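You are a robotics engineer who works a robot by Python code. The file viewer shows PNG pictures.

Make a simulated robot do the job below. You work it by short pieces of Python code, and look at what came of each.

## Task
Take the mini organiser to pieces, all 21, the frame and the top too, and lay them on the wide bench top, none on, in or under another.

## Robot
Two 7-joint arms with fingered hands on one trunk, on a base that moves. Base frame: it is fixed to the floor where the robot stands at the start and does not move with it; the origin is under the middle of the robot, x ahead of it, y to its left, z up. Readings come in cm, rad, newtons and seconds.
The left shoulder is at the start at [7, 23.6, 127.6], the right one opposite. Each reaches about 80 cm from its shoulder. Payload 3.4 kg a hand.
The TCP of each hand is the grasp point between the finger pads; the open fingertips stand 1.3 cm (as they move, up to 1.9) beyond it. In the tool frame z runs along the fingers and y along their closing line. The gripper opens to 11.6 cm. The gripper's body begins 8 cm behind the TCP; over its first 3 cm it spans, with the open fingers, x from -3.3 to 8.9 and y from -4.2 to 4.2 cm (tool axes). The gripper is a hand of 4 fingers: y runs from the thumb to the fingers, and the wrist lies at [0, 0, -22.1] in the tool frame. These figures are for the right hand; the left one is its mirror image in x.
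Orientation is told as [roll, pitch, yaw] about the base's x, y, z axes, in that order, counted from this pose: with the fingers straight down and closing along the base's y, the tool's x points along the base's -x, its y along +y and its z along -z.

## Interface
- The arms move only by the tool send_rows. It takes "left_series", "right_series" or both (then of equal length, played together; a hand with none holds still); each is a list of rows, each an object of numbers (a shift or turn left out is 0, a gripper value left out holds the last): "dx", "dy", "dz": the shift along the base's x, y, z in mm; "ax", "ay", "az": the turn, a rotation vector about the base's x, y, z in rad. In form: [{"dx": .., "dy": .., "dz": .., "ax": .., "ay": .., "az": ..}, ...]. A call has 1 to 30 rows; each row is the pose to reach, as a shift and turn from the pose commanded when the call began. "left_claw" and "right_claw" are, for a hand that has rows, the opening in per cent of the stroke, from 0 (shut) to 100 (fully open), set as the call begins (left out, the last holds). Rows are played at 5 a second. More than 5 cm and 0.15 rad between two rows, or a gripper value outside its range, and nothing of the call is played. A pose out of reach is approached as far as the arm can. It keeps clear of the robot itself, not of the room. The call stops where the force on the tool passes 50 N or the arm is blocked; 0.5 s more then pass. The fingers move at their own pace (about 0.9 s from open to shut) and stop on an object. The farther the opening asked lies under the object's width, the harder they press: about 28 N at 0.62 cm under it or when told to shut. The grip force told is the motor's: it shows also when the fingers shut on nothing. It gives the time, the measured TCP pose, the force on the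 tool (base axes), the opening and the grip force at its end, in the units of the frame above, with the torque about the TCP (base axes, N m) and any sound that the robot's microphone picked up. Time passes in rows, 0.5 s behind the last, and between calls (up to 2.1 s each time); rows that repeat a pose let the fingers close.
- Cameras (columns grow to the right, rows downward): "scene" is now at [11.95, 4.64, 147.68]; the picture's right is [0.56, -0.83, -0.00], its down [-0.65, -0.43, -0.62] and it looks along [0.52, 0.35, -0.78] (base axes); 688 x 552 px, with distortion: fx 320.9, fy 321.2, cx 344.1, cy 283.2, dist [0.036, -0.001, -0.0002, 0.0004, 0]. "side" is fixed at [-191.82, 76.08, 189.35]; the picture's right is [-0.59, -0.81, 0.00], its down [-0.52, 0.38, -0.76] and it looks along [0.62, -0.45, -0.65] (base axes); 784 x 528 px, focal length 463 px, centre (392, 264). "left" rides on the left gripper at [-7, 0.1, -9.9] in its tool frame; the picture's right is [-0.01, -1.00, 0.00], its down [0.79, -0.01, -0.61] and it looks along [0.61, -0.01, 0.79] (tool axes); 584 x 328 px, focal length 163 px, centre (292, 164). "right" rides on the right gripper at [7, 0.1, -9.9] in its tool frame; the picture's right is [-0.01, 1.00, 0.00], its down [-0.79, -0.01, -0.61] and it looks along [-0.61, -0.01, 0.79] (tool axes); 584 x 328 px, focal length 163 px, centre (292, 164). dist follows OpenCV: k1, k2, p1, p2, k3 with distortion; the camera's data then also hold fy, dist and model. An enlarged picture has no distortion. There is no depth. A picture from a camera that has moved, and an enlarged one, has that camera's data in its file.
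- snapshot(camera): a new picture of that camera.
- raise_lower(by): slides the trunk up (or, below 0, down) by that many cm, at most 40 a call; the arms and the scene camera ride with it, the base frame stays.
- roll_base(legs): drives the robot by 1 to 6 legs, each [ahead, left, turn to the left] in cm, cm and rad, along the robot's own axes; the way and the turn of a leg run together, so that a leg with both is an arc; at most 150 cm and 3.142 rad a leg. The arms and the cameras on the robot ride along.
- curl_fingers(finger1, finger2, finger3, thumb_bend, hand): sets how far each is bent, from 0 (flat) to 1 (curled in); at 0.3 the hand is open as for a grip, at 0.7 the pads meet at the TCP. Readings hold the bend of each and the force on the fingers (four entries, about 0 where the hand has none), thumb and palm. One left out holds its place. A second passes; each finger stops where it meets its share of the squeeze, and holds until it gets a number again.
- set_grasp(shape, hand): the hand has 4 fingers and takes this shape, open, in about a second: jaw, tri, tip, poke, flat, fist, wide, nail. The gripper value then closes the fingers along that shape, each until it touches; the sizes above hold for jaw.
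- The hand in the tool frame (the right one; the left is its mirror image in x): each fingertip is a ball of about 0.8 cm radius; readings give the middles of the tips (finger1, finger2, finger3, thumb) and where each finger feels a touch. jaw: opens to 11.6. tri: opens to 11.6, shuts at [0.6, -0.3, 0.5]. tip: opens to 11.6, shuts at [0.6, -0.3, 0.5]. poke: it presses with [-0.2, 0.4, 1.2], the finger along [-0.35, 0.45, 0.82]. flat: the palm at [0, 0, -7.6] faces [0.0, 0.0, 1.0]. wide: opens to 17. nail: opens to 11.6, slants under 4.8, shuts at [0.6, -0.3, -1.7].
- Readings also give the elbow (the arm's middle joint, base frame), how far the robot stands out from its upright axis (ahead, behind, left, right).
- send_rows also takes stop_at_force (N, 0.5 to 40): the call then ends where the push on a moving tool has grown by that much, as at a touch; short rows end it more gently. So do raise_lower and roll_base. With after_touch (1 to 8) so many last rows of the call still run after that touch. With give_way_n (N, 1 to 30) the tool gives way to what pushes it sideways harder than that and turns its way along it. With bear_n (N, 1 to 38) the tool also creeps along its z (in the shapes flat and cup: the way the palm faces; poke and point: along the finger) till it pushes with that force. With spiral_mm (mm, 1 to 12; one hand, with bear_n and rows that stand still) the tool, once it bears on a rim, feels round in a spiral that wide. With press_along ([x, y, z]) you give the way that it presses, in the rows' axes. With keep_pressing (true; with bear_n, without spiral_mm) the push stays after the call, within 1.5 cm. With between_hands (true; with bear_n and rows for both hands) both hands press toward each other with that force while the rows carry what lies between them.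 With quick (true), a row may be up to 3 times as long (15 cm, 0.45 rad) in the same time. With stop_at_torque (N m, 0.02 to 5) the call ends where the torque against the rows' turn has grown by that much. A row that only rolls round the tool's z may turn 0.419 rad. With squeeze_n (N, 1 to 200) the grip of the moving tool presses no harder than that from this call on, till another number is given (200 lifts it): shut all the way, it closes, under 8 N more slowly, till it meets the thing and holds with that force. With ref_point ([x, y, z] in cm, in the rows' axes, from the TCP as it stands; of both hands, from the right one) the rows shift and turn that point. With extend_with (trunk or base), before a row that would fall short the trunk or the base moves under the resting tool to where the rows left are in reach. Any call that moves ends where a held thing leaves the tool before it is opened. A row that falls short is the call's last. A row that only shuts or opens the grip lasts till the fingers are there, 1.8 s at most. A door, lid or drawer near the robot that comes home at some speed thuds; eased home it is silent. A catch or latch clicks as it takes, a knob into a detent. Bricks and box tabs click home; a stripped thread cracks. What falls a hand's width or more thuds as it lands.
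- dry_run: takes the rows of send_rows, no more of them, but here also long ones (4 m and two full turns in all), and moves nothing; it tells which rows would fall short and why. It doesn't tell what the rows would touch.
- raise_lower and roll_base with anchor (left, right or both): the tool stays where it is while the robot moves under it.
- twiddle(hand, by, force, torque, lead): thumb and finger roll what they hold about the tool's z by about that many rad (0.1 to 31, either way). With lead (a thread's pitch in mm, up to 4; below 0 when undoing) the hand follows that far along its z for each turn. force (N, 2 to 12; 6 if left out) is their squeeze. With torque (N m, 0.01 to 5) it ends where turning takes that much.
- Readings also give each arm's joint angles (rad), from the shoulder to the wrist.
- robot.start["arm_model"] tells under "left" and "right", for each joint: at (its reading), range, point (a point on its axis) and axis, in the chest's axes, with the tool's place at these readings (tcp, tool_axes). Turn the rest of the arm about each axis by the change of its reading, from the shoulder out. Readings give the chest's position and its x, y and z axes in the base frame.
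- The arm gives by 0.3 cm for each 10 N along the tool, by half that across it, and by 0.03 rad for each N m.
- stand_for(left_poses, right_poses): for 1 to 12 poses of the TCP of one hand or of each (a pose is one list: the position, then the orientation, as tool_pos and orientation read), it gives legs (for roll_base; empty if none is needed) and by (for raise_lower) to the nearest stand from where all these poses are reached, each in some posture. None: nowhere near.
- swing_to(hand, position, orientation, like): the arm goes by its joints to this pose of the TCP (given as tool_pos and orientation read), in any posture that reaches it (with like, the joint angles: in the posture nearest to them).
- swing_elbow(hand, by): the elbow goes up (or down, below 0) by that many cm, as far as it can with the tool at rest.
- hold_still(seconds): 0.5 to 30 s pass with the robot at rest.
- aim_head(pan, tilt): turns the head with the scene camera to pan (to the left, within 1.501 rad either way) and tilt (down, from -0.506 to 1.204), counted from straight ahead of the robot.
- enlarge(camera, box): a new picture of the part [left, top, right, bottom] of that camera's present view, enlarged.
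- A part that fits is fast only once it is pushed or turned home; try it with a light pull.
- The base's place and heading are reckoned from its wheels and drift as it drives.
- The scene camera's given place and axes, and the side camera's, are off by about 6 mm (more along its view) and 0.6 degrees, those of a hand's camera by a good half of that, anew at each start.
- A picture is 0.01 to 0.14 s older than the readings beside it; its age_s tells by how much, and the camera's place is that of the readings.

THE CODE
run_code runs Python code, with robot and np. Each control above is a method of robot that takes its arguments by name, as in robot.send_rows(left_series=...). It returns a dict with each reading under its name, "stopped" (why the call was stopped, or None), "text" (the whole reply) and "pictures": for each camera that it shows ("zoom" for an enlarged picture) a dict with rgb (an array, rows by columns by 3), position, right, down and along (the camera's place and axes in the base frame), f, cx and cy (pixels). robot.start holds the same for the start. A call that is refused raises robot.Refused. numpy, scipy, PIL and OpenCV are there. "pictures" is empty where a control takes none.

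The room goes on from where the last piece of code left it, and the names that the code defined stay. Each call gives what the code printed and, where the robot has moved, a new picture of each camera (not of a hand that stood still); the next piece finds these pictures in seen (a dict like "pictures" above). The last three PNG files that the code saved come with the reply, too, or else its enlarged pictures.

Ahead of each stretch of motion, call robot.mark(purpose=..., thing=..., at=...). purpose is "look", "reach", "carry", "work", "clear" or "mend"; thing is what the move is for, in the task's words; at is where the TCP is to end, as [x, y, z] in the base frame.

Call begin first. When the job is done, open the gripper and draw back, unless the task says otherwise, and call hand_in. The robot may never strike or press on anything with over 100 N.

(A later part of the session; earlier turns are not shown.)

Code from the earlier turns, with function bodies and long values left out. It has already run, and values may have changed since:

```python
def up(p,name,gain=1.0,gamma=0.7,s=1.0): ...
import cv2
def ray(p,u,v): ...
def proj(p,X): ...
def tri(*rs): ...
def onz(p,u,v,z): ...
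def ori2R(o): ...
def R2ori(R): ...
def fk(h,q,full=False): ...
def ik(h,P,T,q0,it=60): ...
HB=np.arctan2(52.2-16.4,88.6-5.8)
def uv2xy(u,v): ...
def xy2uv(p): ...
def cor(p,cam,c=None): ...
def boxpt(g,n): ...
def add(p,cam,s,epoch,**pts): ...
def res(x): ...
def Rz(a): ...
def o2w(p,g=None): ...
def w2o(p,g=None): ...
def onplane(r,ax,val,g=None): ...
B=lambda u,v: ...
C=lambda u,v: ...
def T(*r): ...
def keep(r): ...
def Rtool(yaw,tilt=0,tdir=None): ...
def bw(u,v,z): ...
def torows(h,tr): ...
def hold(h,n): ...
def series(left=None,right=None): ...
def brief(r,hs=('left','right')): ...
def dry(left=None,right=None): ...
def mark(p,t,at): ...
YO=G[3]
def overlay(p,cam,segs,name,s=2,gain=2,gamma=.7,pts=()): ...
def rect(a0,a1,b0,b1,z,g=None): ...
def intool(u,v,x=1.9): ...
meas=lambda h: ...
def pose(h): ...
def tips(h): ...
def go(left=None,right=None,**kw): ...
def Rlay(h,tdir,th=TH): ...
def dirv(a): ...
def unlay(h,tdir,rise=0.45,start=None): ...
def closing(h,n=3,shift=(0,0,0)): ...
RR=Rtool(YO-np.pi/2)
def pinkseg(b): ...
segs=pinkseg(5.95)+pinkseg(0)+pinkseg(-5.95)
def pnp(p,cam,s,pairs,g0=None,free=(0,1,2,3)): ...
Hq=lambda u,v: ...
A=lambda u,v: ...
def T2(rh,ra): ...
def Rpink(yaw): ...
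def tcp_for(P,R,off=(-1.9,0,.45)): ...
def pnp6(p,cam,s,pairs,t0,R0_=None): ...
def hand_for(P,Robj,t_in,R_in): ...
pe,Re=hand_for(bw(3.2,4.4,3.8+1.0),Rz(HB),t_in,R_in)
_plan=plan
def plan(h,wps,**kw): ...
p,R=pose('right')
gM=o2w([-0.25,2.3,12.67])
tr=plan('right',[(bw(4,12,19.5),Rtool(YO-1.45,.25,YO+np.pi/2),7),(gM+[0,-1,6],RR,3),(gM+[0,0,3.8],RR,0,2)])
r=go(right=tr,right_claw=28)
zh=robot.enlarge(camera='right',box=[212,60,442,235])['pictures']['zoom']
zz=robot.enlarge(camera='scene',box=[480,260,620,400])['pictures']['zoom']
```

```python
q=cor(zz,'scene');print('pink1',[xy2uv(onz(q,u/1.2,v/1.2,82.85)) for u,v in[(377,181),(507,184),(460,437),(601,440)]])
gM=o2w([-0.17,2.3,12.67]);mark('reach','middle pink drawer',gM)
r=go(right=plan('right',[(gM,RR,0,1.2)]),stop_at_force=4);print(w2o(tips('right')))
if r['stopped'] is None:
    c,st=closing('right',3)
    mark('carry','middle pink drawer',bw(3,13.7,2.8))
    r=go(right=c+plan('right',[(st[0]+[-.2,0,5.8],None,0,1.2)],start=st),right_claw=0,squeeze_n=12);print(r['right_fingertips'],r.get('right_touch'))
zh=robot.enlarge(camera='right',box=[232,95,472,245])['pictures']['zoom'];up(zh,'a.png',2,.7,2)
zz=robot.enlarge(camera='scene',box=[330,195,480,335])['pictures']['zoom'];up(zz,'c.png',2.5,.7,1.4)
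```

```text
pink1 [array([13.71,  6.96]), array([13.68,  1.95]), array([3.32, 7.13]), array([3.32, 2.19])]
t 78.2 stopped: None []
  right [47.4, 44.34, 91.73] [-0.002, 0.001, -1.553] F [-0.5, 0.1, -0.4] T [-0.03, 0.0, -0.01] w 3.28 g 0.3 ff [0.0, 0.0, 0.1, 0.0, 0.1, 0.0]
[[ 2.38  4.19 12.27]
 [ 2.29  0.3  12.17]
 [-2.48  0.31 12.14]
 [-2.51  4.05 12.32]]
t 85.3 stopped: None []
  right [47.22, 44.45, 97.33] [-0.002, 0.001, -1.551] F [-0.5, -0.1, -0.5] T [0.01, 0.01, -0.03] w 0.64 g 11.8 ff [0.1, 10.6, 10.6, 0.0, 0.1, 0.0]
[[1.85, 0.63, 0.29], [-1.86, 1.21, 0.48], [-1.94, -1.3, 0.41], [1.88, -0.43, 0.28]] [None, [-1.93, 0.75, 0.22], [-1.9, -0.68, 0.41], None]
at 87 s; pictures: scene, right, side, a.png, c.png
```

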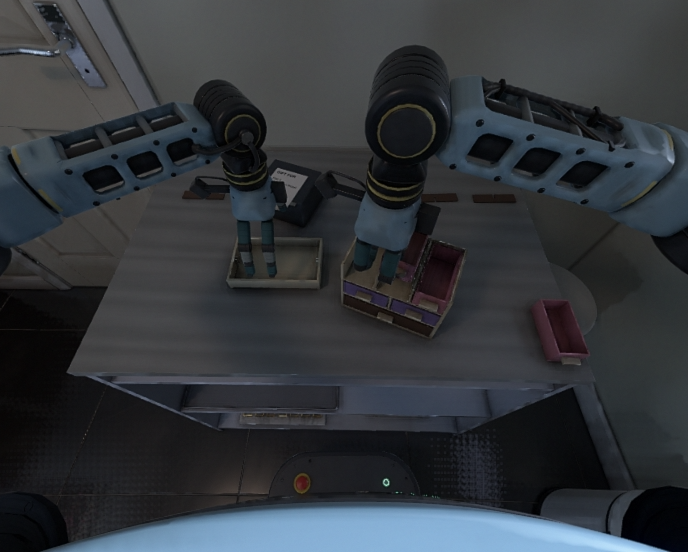

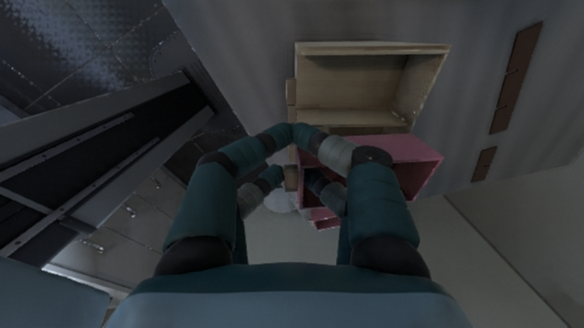

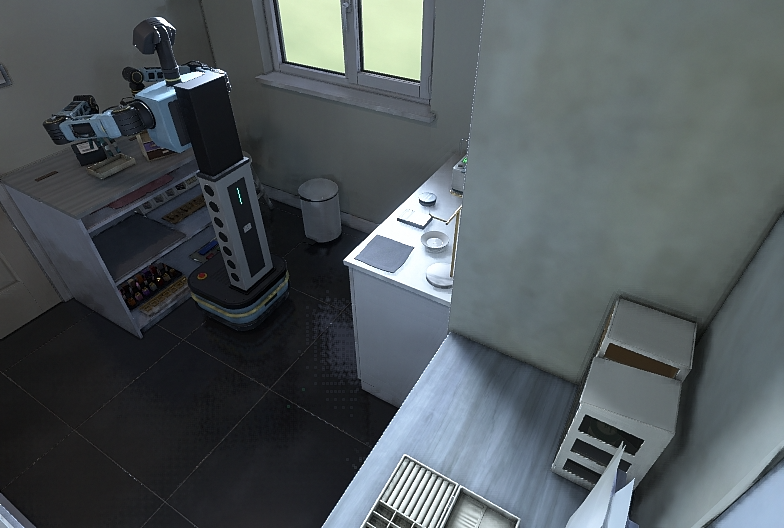

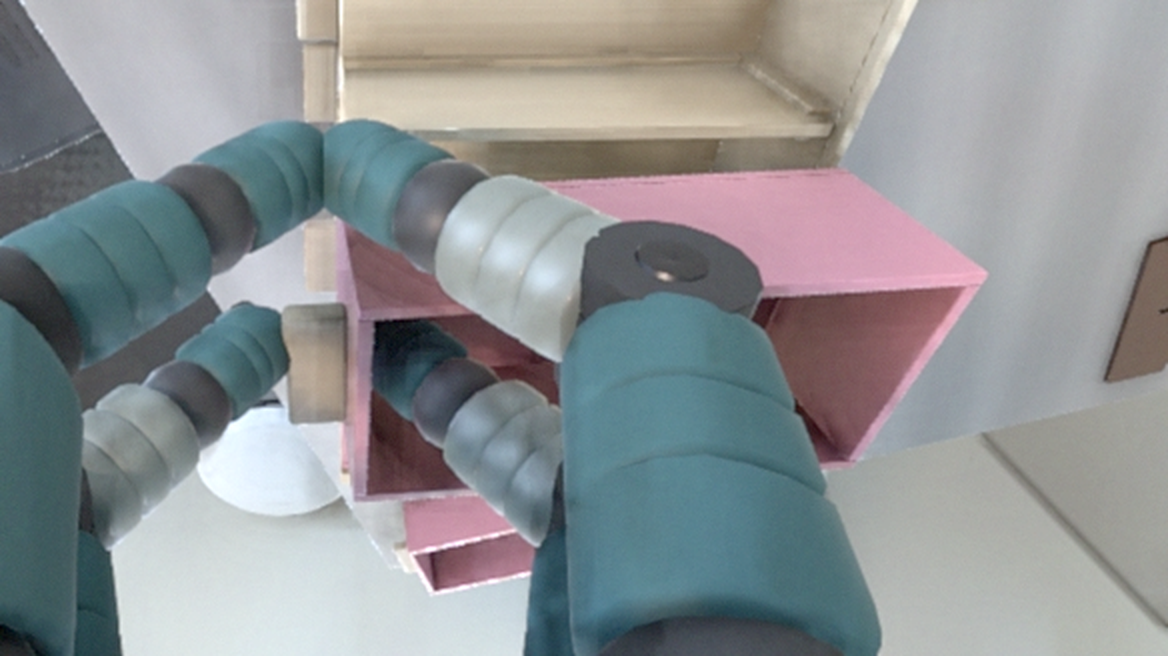

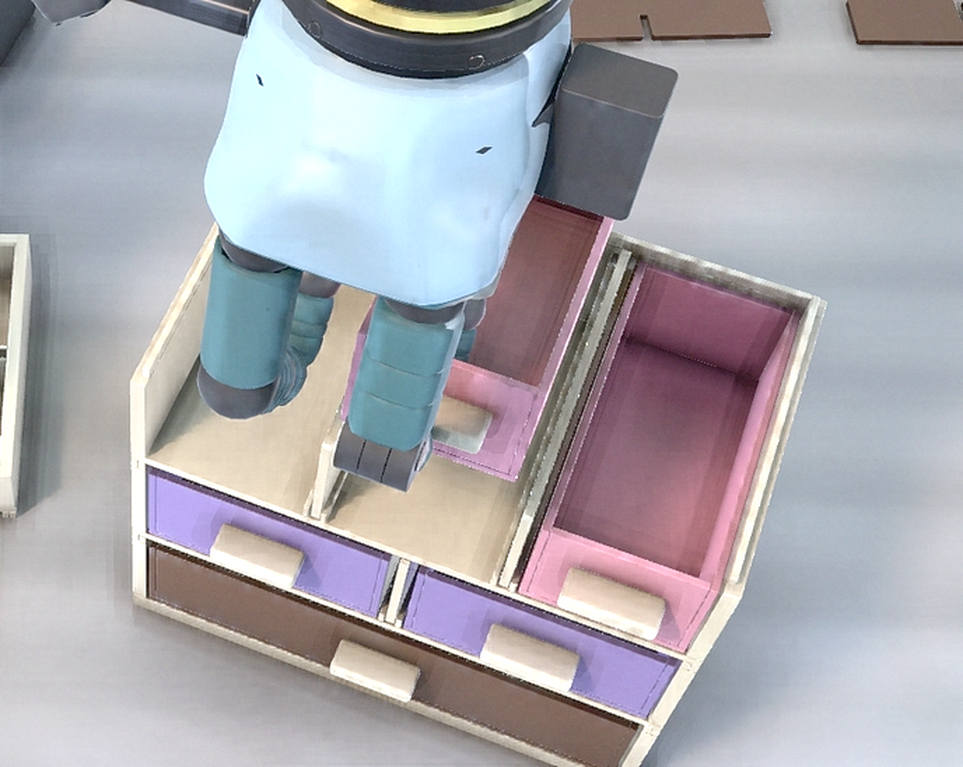

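```python
t,Rd=pnp6(zh,'right',2,[((357,312),(0,2.52,0)),((355,500),(0,-2.52,0)),((987,274),(10.4,2.52,0)),((853,467),(10.4,-2.52,0)),((843,169),(10.4,2.52,-3.8)),((290,421),(-1.1,-1.35,-1.25))],o2w([0,0,19.5]))
pm,Rm=meas('right');t_in=(t-pm)@Rm;R_in=Rm.T@Rd;print(t_in,(tips('right')-t)@Rd)
def boxpath(h,P,yaw,t_in,R_in,via,above=.9,hgt=3.8):
    pe,Re=hand_for(np.array(P)+[0,0,hgt+above],Rz(yaw),t_in,R_in)
    w=[hand_for(V,Rz(y),t_in,R_in)+(b,) for V,y,b in via]
    return w+[(pe+[0,0,4.5],Re,2.5),(pe,Re,0,1.4)],pe,Re
w,pe,Re=boxpath('right',bw(3.3,11.4,0),HB,t_in,R_in,[(bw(4.5,14,20),HB-.1,4)])
trR=plan('right',w,vmax=3.6,acc=1.0)
def corners_track(tr,t_in,R_in,L=10.4,Wd=2.52,Hh=3.8):
    for p,R in tr:
        c=np.array([[a,b,-Hh] for a in(0,L) for b in(-Wd,Wd)])@(R@R_in).T+p+R@t_in;o=w2o(c);print((round(o[:,1].min(),1),round(o[:,1].max(),1),round(o[:,2].min(),1)),end=' ')
    print()
np.set_printoptions(legacy='1.25',precision=2,suppress=True,linewidth=160)
corners_track(trR,t_in,R_in)
gL=o2w([5.3,2.9,13.35]);p,R=pose('left')
trL=hold('left',3)+plan('left',[(bw(20,53,19),Rtool(HB+.9),5),(gL+[0,0,6],Rtool(YO),3),(gL+[0,0,3.3],Rtool(YO),0,2)])
print([round(float(np.linalg.norm((trL[min(i,len(trL)-1)][0]-trR[min(i,len(trR)-1)][0])[:2]))) for i in range(22)])
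dry(trL,trR)
```

```text
pose [47.88 41.88 98.42] rpy [0.02 0.07 0.03] res [-1.  -1.3 -1.4  2.3  0.7  1.3 -1.8  2.5 -1.3 -3.9  4.9 -0.7]
[-2.58  0.61 -1.09] [[ 0.15  4.4  -1.46]
 [ 0.71  0.69 -1.54]
 [-1.8   0.63 -1.63]
 [-0.9   4.44 -1.52]]
(-3.6, 1.7, 15.0) (-5.4, 0.1, 15.1) (-8.1, -2.3, 15.3) (-11.6, -5.3, 15.5) (-15.0, -8.3, 15.6) (-18.4, -11.3, 15.8) (-21.9, -14.3, 15.8) (-24.5, -16.6, 13.9) (-25.6, -17.4, 10.6) (-26.3, -17.9, 7.7) (-26.7, -18.2, 5.7) (-26.9, -18.3, 4.3) (-26.9, -18.3, 2.9) (-26.9, -18.3, 1.6) (-26.9, -18.3, 0.9) 
[23, 25, 28, 31, 34, 37, 39, 41, 41, 41, 40, 38, 36, 34, 33, 31, 29, 27, 26, 26, 26, 26]
rows 21 15 every row is in reach
left fingertips at the last pose, as now bent (base frame): [[54.5, 52.6, 95.7], [50.7, 52.5, 95.7], [51.1, 37.6, 95.7], [54.9, 37.8, 95.7]]
right fingertips at the last pose, as now bent (base frame): [[49.1, 21.7, 82.3], [51.1, 18.5, 82.3], [48.8, 17.5, 82.1], [48.1, 21.3, 82.2]]
at 89 s; pictures: scene, side
```

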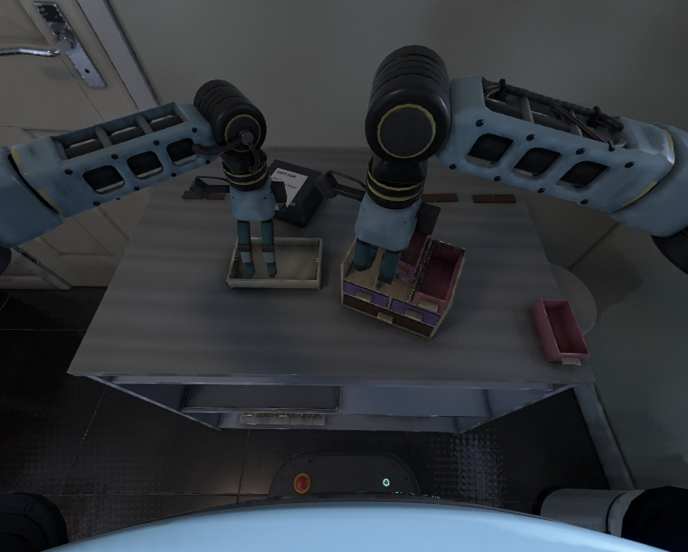

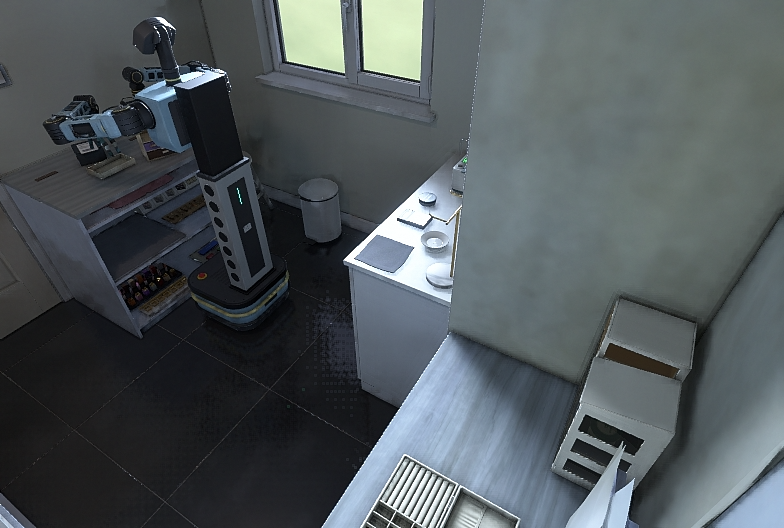

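```python
zh2=robot.enlarge(camera='right',box=[232,95,472,245])['pictures']['zoom']
g1=cv2.cvtColor(zh['rgb'],cv2.COLOR_RGB2GRAY).astype(np.float32);g2=cv2.cvtColor(zh2['rgb'],cv2.COLOR_RGB2GRAY).astype(np.float32)
sh=cv2.phaseCorrelate(g1[70:250,390:520],g2[70:250,390:520]);print('shift',sh)
if abs(sh[0][0])+abs(sh[0][1])<4:
    w,pe,Re=boxpath('right',bw(3.3,11.4,0),HB,t_in,R_in,[(bw(4.5,14,21),HB-.1,4)],above=.6)
    trR=plan('right',w,vmax=3.6,acc=1.0)
    mark('carry','middle pink drawer',pe-[0,0,.6])
    r=go(trL,trR,left_claw=12);print(r['left_fingertips'])
    if r['stopped'] is None:
        r=go(right=plan('right',[(pe-[0,0,.9],Re,0,.3)]),stop_at_force=2)
    psegs=[o2w([[0,b,13.95],[10.5,b,13.95]]) for b in(-3,3)]+rect(0,11,-9,9,13.77)
    zl=robot.enlarge(camera='left',box=[150,30,450,230])['pictures']['zoom'];overlay(zl,'left',psegs,'a.png',pts=tips('left'))
    zz=robot.enlarge(camera='scene',box=[470,260,620,400])['pictures']['zoom'];up(zz,'c.png',2.5,.7,1.2)
else: up(zh2,'a.png',2,.7,2)
```

```text
shift ((0.5636408541222977, 0.042522079773021915), 0.9688455476486143)
t 97.1 stopped: None []
  left [52.88, 45.21, 95.52] [0.0, 0.005, 0.025] F [0.6, -0.1, -0.2] T [-0.03, 0.03, 0.01] w 2.02 g 0.0 ff [0.1, 0.1, 0.0, 0.0, 0.1, 0.0]
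  right [49.13, 19.79, 82.25] [0.062, -0.017, -1.174] F [-0.5, -1.1, -0.8] T [0.0, 0.0, 0.01] w 0.64 g 11.5 ff [0.0, 10.2, 10.1, 0.0, 0.1, 0.1]
[[-1.86, 1.82, 0.5], [1.91, 1.79, 0.52], [1.83, -1.96, 0.51], [-1.92, -1.84, 0.42]]
  (reset right off by [ 0.05 -0.01  0.34] )
t 98.9 stopped: stopped in row 4 (right hand): the force on the tool changed by as much as was asked; the commanded pose now lies on the row's line, as far along as the tool got []
  right [49.27, 19.71, 81.66] [0.062, -0.018, -1.174] F [0.3, -0.6, 0.0] T [0.04, -0.01, 0.02] w 0.64 g 11.7 ff [0.1, 10.6, 10.6, 0.0, 0.1, 0.0]
at 100 s; pictures: scene, right, left, side, a.png, c.png
```

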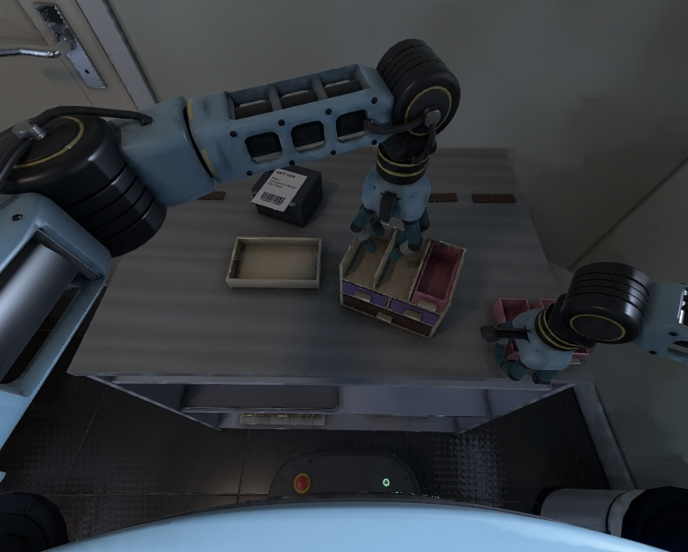

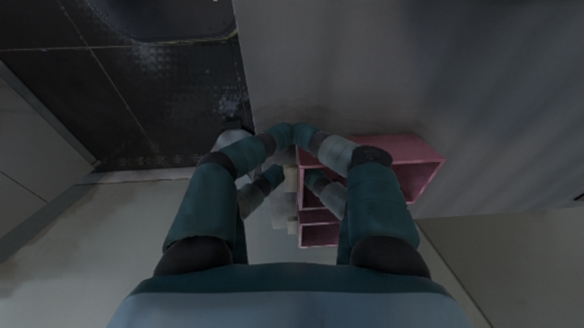

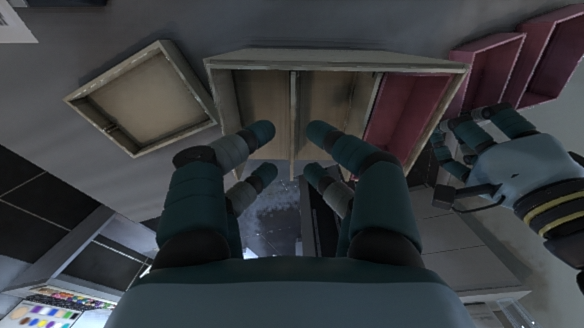

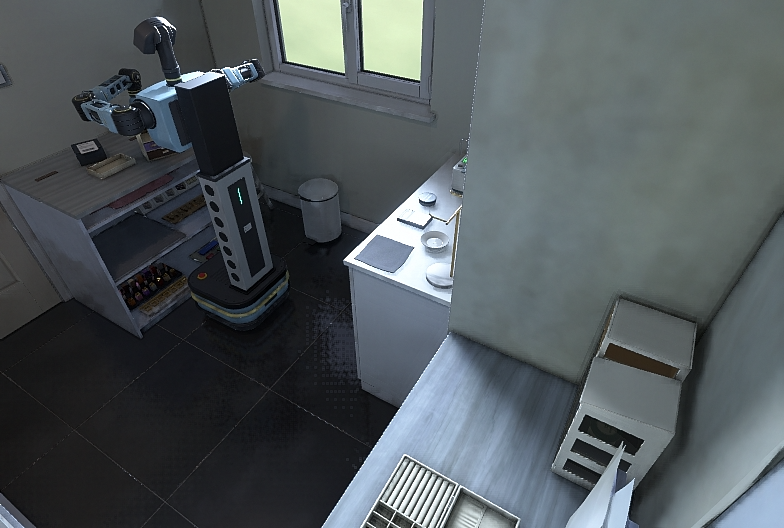

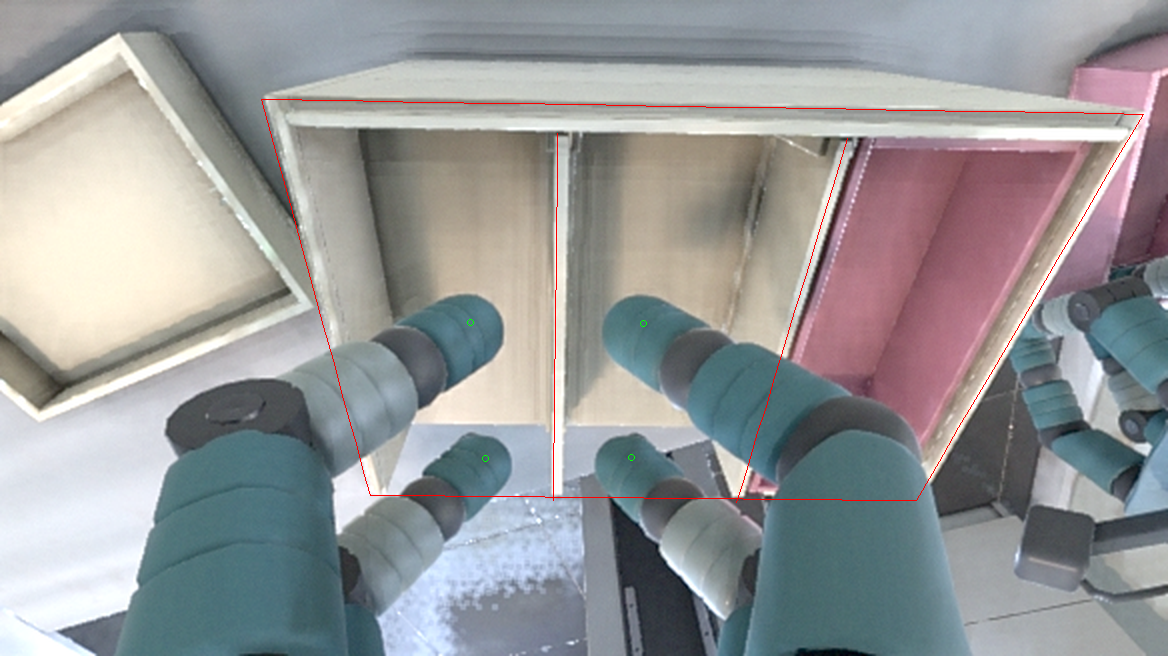

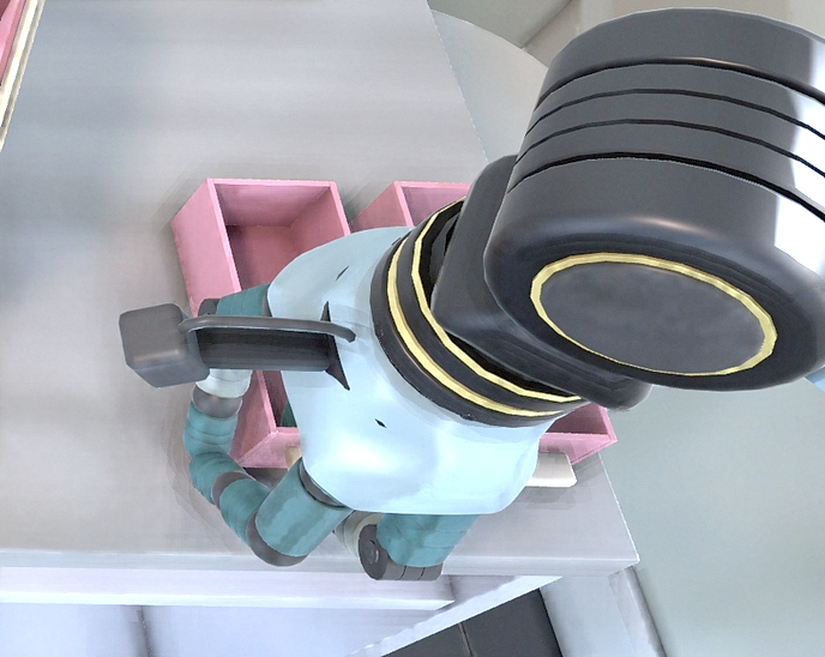

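```python
p,R=pose('right')
gL=o2w([5.3,2.8,13.35])
mark('reach','left partition of the top tier',gL)
r=go(plan('left',[(gL,Rtool(YO),0,1.3)]),[(p+[0,0,.02],R)]+plan('right',[(p+[0,0,5],None,0,2)]),right_claw=28)
assert r['stopped'] is None
def closing(h,n=2,shift=(0,0,0)):
    "the fingers shut while the tool settles"
    p,R=pose(h);st=(p+np.array(shift),R);return [st]*n,st
c,st=closing('left',2)
pl=bw(37.6,77.5,2.85);Rl=Rlay('left',HB,0.8)
trL=c+plan('left',[(st[0]+[0,0,6.2],None,1.2,1.5),(bw(27,68,18),Rtool(HB+1.0,.35,HB),10),(pl+[0,0,4],Rl,4),(pl,Rl,0,1.3)],start=st)
gM=o2w([-0.17,-3.67,12.67])
trR=hold('right',9)+plan('right',[(bw(3,16,19),Rtool(YO-1.4),5),(gM+[0,-1,6],RR,3),(gM+[0,0,3.8],RR,0,2)])
print([round(float(np.linalg.norm((trL[min(i,len(trL)-1)][0]-trR[min(i,len(trR)-1)][0])[:2]))) for i in range(28)])
dry(trL,trR)
mark('carry','left partition of the top tier',pl)
r=go(trL,trR,left_claw=0,squeeze_n=14);print(w2o(tips('right')))
zh=robot.enlarge(camera='right',box=[212,60,442,235])['pictures']['zoom'];overlay(zh,'right',segs+rect(0,11,-9,9,13.77),'a.png',2,pts=tips('right'))
zl=robot.enlarge(camera='left',box=[120,30,450,230])['pictures']['zoom'];up(zl,'b.png',2,.7,1.5)
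```

```text
t 102.8 stopped: None []
  left [52.84, 45.2, 92.49] [0.0, 0.005, 0.025] F [0.4, -1.1, -0.1] T [0.0, 0.05, 0.01] w 2.02 g 0.0 ff [0.0, 0.0, 0.0, 0.0, 0.0, 0.1]
  right [49.29, 19.6, 86.65] [0.062, -0.016, -1.174] F [0.7, 0.2, 0.5] T [0.02, 0.02, -0.01] w 3.25 g 0.0 ff [0.0, 0.0, 0.2, 0.0, 0.1, 0.1]
[26, 26, 26, 26, 26, 26, 27, 29, 32, 35, 37, 40, 41, 41, 40, 39, 40, 41, 44, 46, 49, 51, 53, 54, 54, 54, 54, 54]
rows 27 19 every row is in reach
left fingertips at the last pose, as now bent (base frame): [[54.4, 93.2, 80.2], [55.9, 89.7, 80.2], [58.2, 90.8, 82.9], [56.7, 94.2, 82.8]]
right fingertips at the last pose, as now bent (base frame): [[49.8, 40.5, 95.0], [49.9, 36.7, 95.0], [45.1, 36.6, 95.1], [45.0, 40.4, 95.0]]
t 110.0 stopped: None []
  left [56.14, 91.82, 81.77] [-0.797, 0.003, 1.98] F [0.2, 0.1, -0.7] T [0.01, 0.01, -0.01] w 0.11 g 13.5 ff [12.3, 13.6, 13.6, 0.1, 12.2, 0.1]
  right [47.42, 38.56, 95.36] [0.002, -0.005, -1.546] F [0.6, 0.4, 0.2] T [0.0, -0.03, 0.0] w 3.23 g 0.0 ff [0.1, 0.1, 0.0, 0.1, 0.1, 0.1]
[[ 2.17 -1.66 15.85]
 [ 2.2  -5.48 15.74]
 [-2.68 -5.47 15.93]
 [-2.62 -1.7  15.78]]
at 110 s; pictures: scene, right, left, side, a.png, b.png
```

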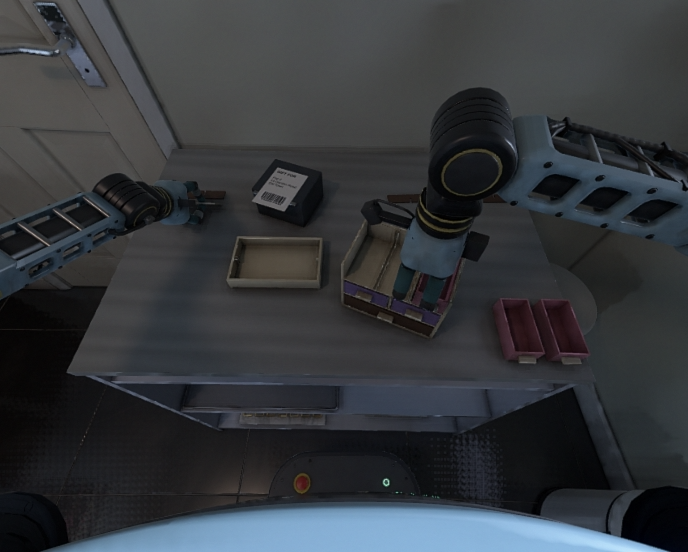

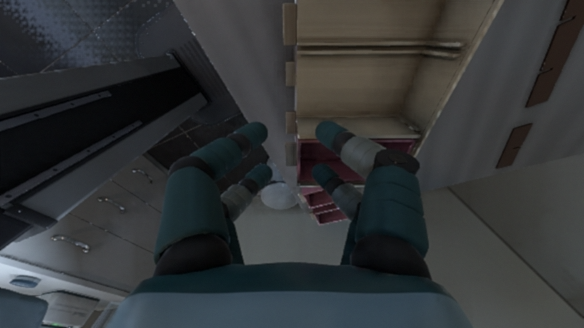

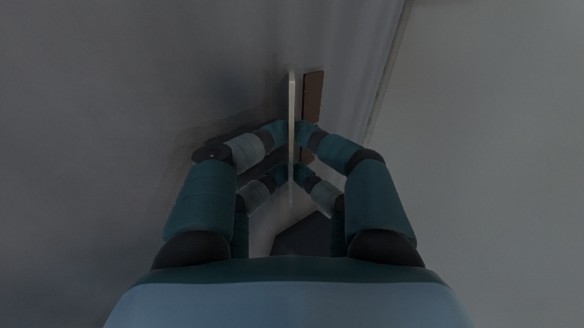

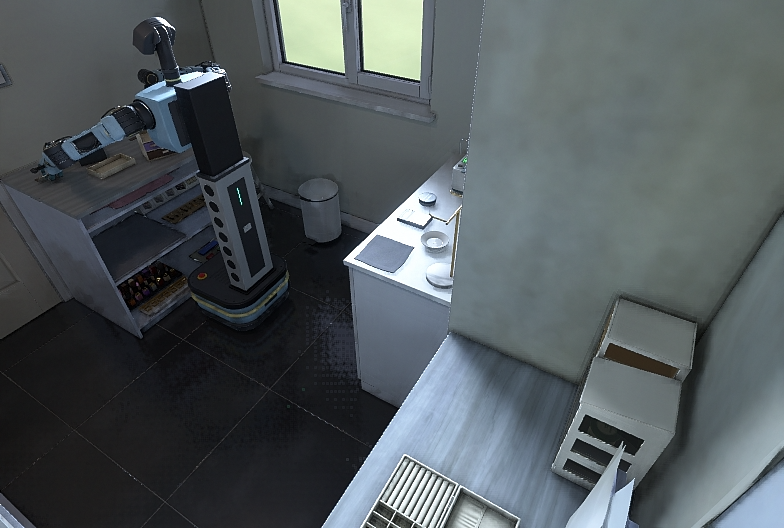

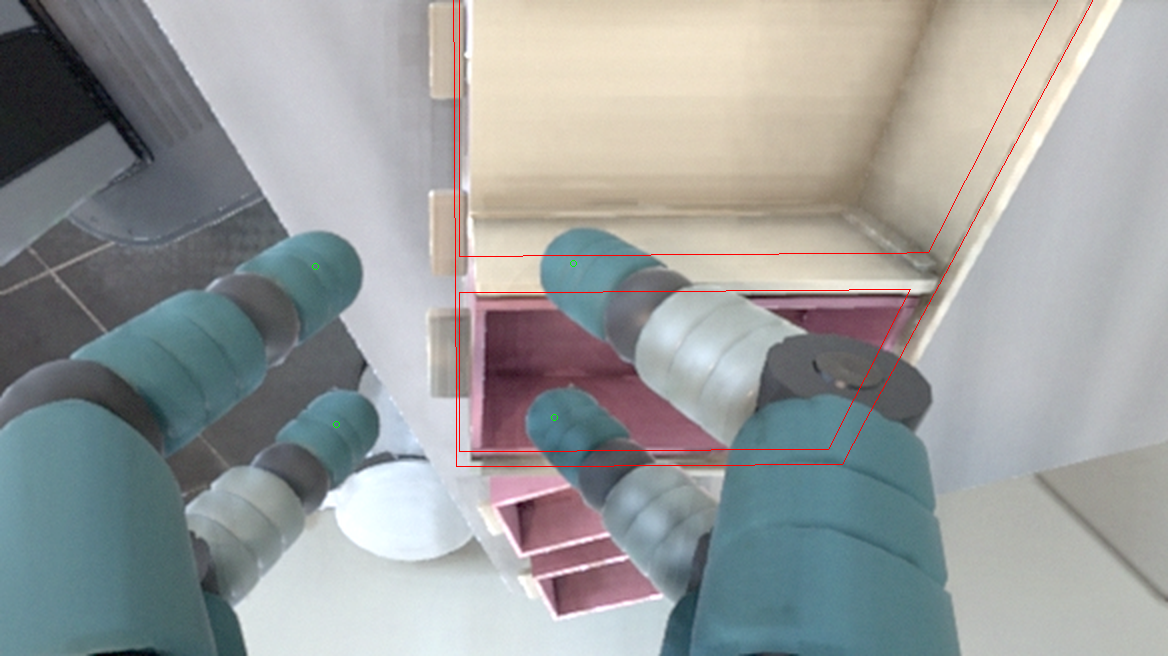

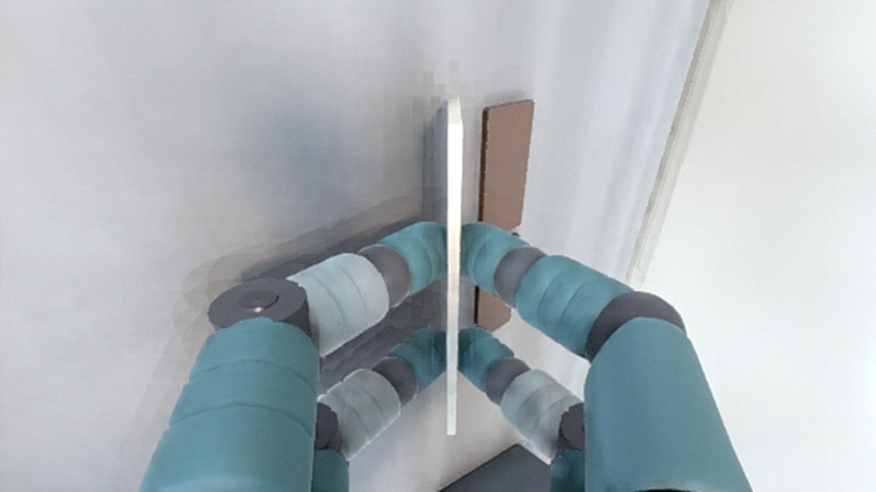

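```python
def unlay2(h,tdir,back=4.2,rise=0.,side=0.,up_=6):
    p,R=pose(h);d=dirv(tdir);s=dirv(tdir+np.pi/2)
    return plan(h,[(p+[0,0,rise]-d*back,None,1.0,1.1),(p+[0,0,up_]-d*(back+1.2)+s*side,None,0,3)])
trL=unlay2('left',HB,rise=-.2)
gM=o2w([-0.12,-3.62,12.72])
mark('clear','left partition of the top tier',trL[-1][0])
r=go(trL,plan('right',[(gM,RR,0,1.0)]),left_claw=7);print(w2o(tips('right')))
if r['stopped'] is None and np.linalg.norm(r['right_force'])<2.5:
    c,st=closing('right',1)
    mark('carry','right pink drawer',bw(3,20.7,2.7))
    r=go(right=c+[(st[0]+[0,0,.02*i],st[1]) for i in(1,2)]+plan('right',[(st[0]+[-.2,0,6],None,0,1.2)],start=st),right_claw=0,squeeze_n=12);print(r['right_fingertips'],r.get('right_touch'))
zh=robot.enlarge(camera='right',box=[232,95,472,245])['pictures']['zoom'];up(zh,'a.png',2,.7,2)
zz=robot.enlarge(camera='scene',box=[110,140,330,300])['pictures']['zoom'];up(zz,'c.png',2.2,.7,1.3)
```

```text
t 112.1 stopped: None []
  left [51.02, 89.63, 87.9] [-0.797, 0.003, 1.98] F [-0.6, 0.7, -0.7] T [0.02, 0.0, 0.03] w 1.22 g 0.1 ff [0.0, 0.0, 0.0, 0.0, 0.0, 0.1]
  right [47.45, 38.5, 91.83] [0.002, -0.007, -1.546] F [0.7, -0.4, -0.2] T [-0.03, 0.0, -0.01] w 3.23 g 0.0 ff [0.0, 0.0, 0.1, 0.0, 0.0, 0.0]
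[[ 2.2  -1.72 12.31]
 [ 2.23 -5.54 12.22]
 [-2.65 -5.54 12.41]
 [-2.59 -1.76 12.24]]
t 115.6 stopped: None []
  right [47.32, 38.66, 97.86] [0.002, -0.005, -1.546] F [-0.6, 0.0, -0.5] T [0.03, 0.0, 0.0] w 0.28 g 12.3 ff [0.0, 11.2, 11.1, 0.0, 0.0, 0.0]
[[1.94, 0.58, 0.34], [-1.93, 1.18, 0.55], [-1.94, -1.33, 0.43], [1.88, -0.56, 0.29]] [None, [-1.9, 0.76, 0.38], [-1.88, -0.86, 0.47], None]
at 116 s; pictures: scene, right, left, side, a.png, c.png
```

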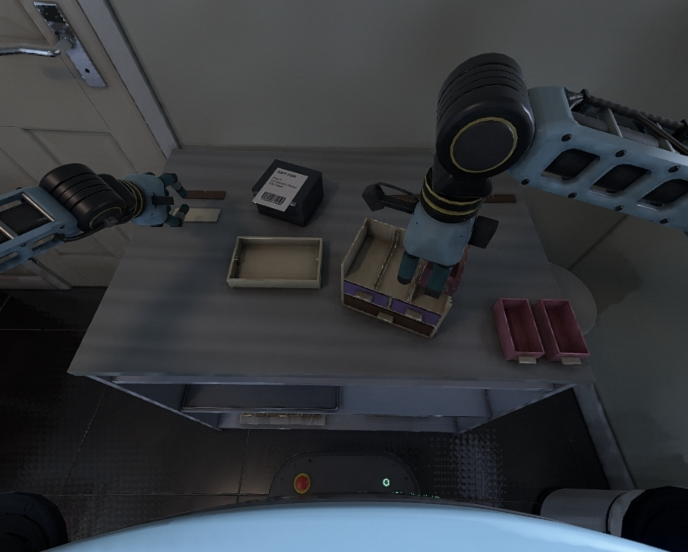

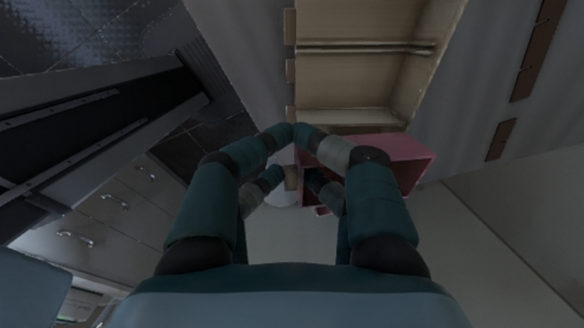

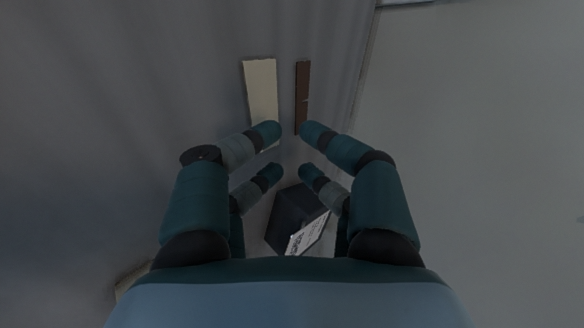

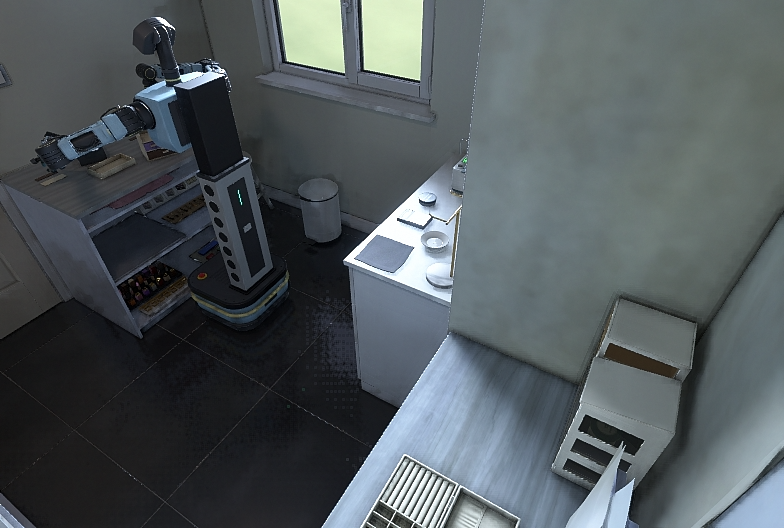

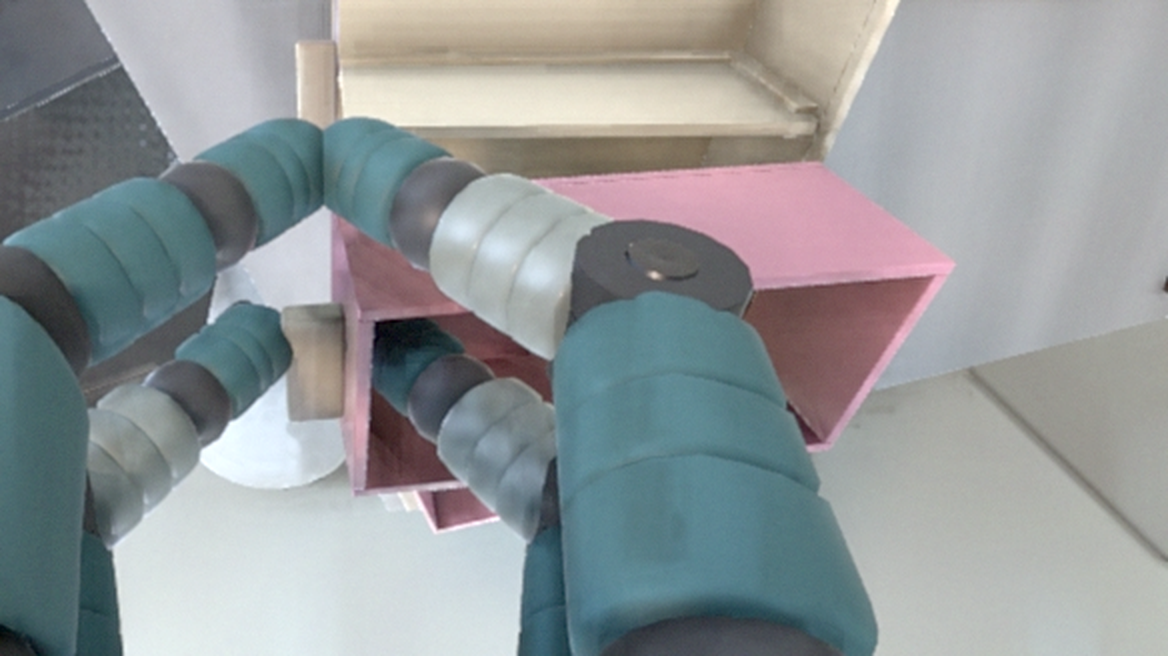

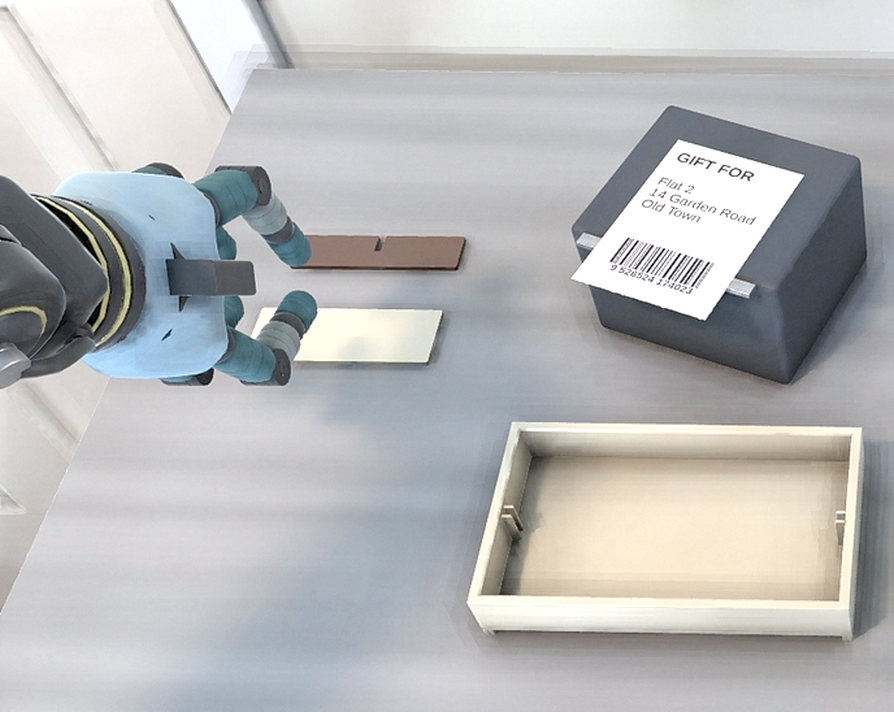

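```python
q=cor(zz,'scene');print('PL',[xy2uv(onz(q,u/1.3,v/1.3,79.3)) for u,v in[(443,311),(428,363),(261,308)]],'top',[xy2uv(onz(q,u/1.3,v/1.3,81.85)) for u,v in[(512,422),(863,428),(467,603),(852,610)]])
t,Rd=pnp6(zh,'right',2,[((357,312),(0,2.52,0)),((355,494),(0,-2.52,0)),((954,264),(10.4,2.52,0)),((828,449),(10.4,-2.52,0)),((821,163),(10.4,2.52,-3.8)),((288,420),(-1.1,-1.35,-1.25))],o2w([0,-6,19.5]))
pm,Rm=meas('right');t_in=(t-pm)@Rm;R_in=Rm.T@Rd
def handpts(h,w=1.0):
    s=1 if h=='right' else -1;P=[]
    for x in(-1.9,1.9):
        for y in(-1,1):
            y0=w/2+.8;y1=4.1+w*.2
            P+=[(x,y*y0,.45,.8),(x,y*(y0*.66+y1*.34),-.9,.85),(x,y*(y0*.33+y1*.67),-2.1,.9),(x,y*y1,-3.3,1.1),(x,y*(y1+3)/2,-5.5,1.1),(x,y*3,-8,1.4),(x,y*3,-11,1.4)]
    P+=[(s*7.3,0,-9.9,1.9),(s*5,0,-12,1.2),(-s*4.5,0,-12,1.8),(0,0,-15,4.4),(0,0,-22,5)]
    return np.array(P)
def boxdist(X,lo,hi): return np.linalg.norm(np.maximum(0,np.maximum(np.array(lo)-X,X-np.array(hi))),axis=-1)
def clear_org(h,tr,top,w=1.0):
    H=handpts(h,w);return [round(float((boxdist(w2o(p+H[:,:3]@R.T),(0,-9,0),(11,9,top))-H[:,3]).min()),1) for p,R in tr]
w,pe,Re=boxpath('right',bw(3.2,18.2,0),HB,t_in,R_in,[(bw(3.5,17.5,21.3),HB,2.5)],above=.6)
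trR=plan('right',w,vmax=3.4,acc=1.0);corners_track(trR,t_in,R_in);print(clear_org('right',trR,14.12));dry(right=trR)
```

```text
PL [array([38.65, 72.91]), array([34.62, 72.84]), array([38.66, 83.49])] top [array([28.3 , 66.12]), array([28.28, 47.88]), array([17.14, 66.05]), array([17.14, 47.76])]
pose [48.11 35.9  98.59] rpy [0.03 0.1  0.03] res [-0.7 -0.1 -2.4  2.   2.   1.9 -0.4  2.4 -4.  -4.   5.3 -2.6]
(-9.6, -4.2, 14.8) (-11.4, -5.5, 15.2) (-14.1, -7.4, 15.8) (-17.3, -9.7, 16.5) (-20.3, -12.0, 16.9) (-21.1, -12.5, 13.9) (-20.9, -12.3, 10.6) (-20.8, -12.2, 7.5) (-20.7, -12.1, 5.4) (-20.7, -12.1, 4.0) (-20.7, -12.1, 2.6) (-20.7, -12.1, 1.3) (-20.7, -12.1, 0.6) 
[3.5, 3.7, 4.1, 4.7, 6.1, 4.9, 3.7, 2.7, 2.6, 2.6, 2.6, 2.6, 2.6]
rows 0 13 right hand would fall short: row 6, 7, 8, 9, 10 (row 6: joint 4 at its end (1 is at the shoulder); short by 3.2 cm and 0.035 rad; another posture of the arm reaches the last pose; with extend_with the robot looks for a place from which the rows are in reach)
right fingertips at the last pose, as now bent (base frame): [[46.1, 28.0, 82.1], [48.1, 24.8, 82.2], [45.8, 23.8, 82.0], [45.1, 27.6, 82.1]]
at 116 s; pictures: scene, side
```

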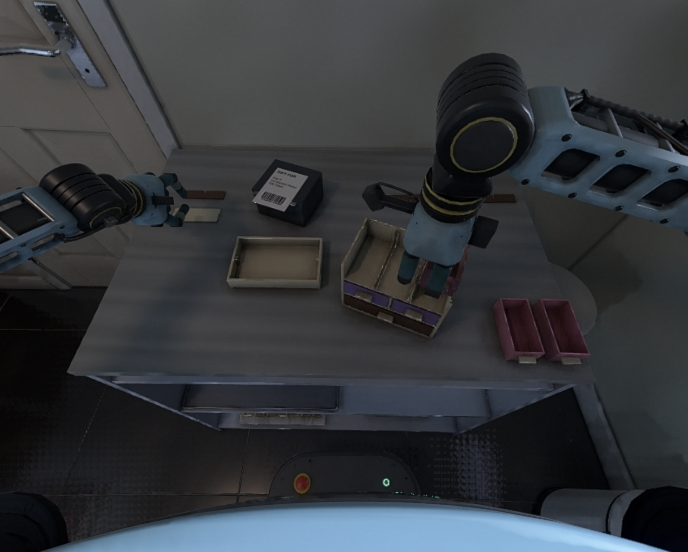

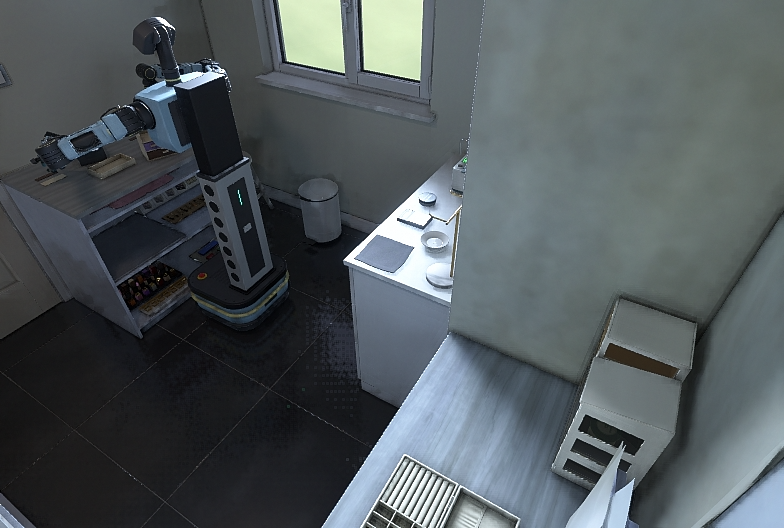

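```python
pe,Re=hand_for(bw(3.5,18.1,4.4),Rz(HB),t_in,R_in)
Rv=Rtool(HB-np.pi/2)
pv=lambda u,v,z:bw(u,v,z)-Rv@t_in
trR=plan('right',[(pv(5.0,16.5,21),Rv,2.5),(pv(4.3,17.6,9),Rv,2.5),(pe,Re,0,1.4)],vmax=3.4,acc=1.0)
corners_track(trR,t_in,R_in);print(clear_org('right',trR,14.12));d=robot.dry_run(**series(right=trR))['text'];print(d)
if 'every row' in d:
    mark('carry','right pink drawer',pe-[0,0,.6])
    r=go(right=trR)
    if r['stopped'] is None: r=go(right=plan('right',[(pe-[0,0,.9],Re,0,.3)]),stop_at_force=2)
    zz=robot.enlarge(camera='scene',box=[420,260,620,400])['pictures']['zoom'];up(zz,'c.png',2.5,.7,1.4)
```

```text
(-9.5, -4.1, 14.7) (-11.2, -5.3, 14.9) (-13.6, -7.0, 15.1) (-16.6, -9.2, 15.5) (-19.6, -11.4, 15.8) (-21.4, -12.8, 13.9) (-21.2, -12.6, 10.8) (-21.0, -12.4, 7.7) (-20.9, -12.3, 5.3) (-20.8, -12.2, 4.0) (-20.8, -12.1, 2.9) (-20.7, -12.1, 1.9) (-20.7, -12.1, 1.0) (-20.6, -12.1, 0.6) 
[3.5, 3.7, 3.9, 4.3, 5.7, 5.8, 4.4, 3.1, 2.8, 2.7, 2.6, 2.6, 2.6, 2.5]
every row is in reach
right fingertips at the last pose, as now bent (base frame): [[46.4, 28.1, 82.1], [48.5, 24.8, 82.2], [46.2, 23.8, 82.0], [45.4, 27.6, 82.1]]
t 118.8 stopped: None []
  right [46.61, 26.15, 82.43] [0.097, -0.035, -1.179] F [0.3, 0.1, -0.7] T [0.0, 0.01, 0.02] w 0.28 g 12.2 ff [0.0, 11.1, 11.0, 0.1, 0.0, 0.1]
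  (reset right off by [ 0.02 -0.15  0.14] )
t 120.6 stopped: stopped in row 3 (right hand): the force on the tool changed by as much as was asked; the commanded pose now lies on the row's line, as far along as the tool got []
  right [46.58, 25.93, 81.75] [0.102, -0.038, -1.17] F [0.2, -0.6, 1.1] T [-0.05, -0.01, 0.02] w 0.28 g 12.0 ff [0.0, 12.1, 11.9, 0.1, 0.0, 0.0]
at 121 s; pictures: scene, right, side, c.png
```

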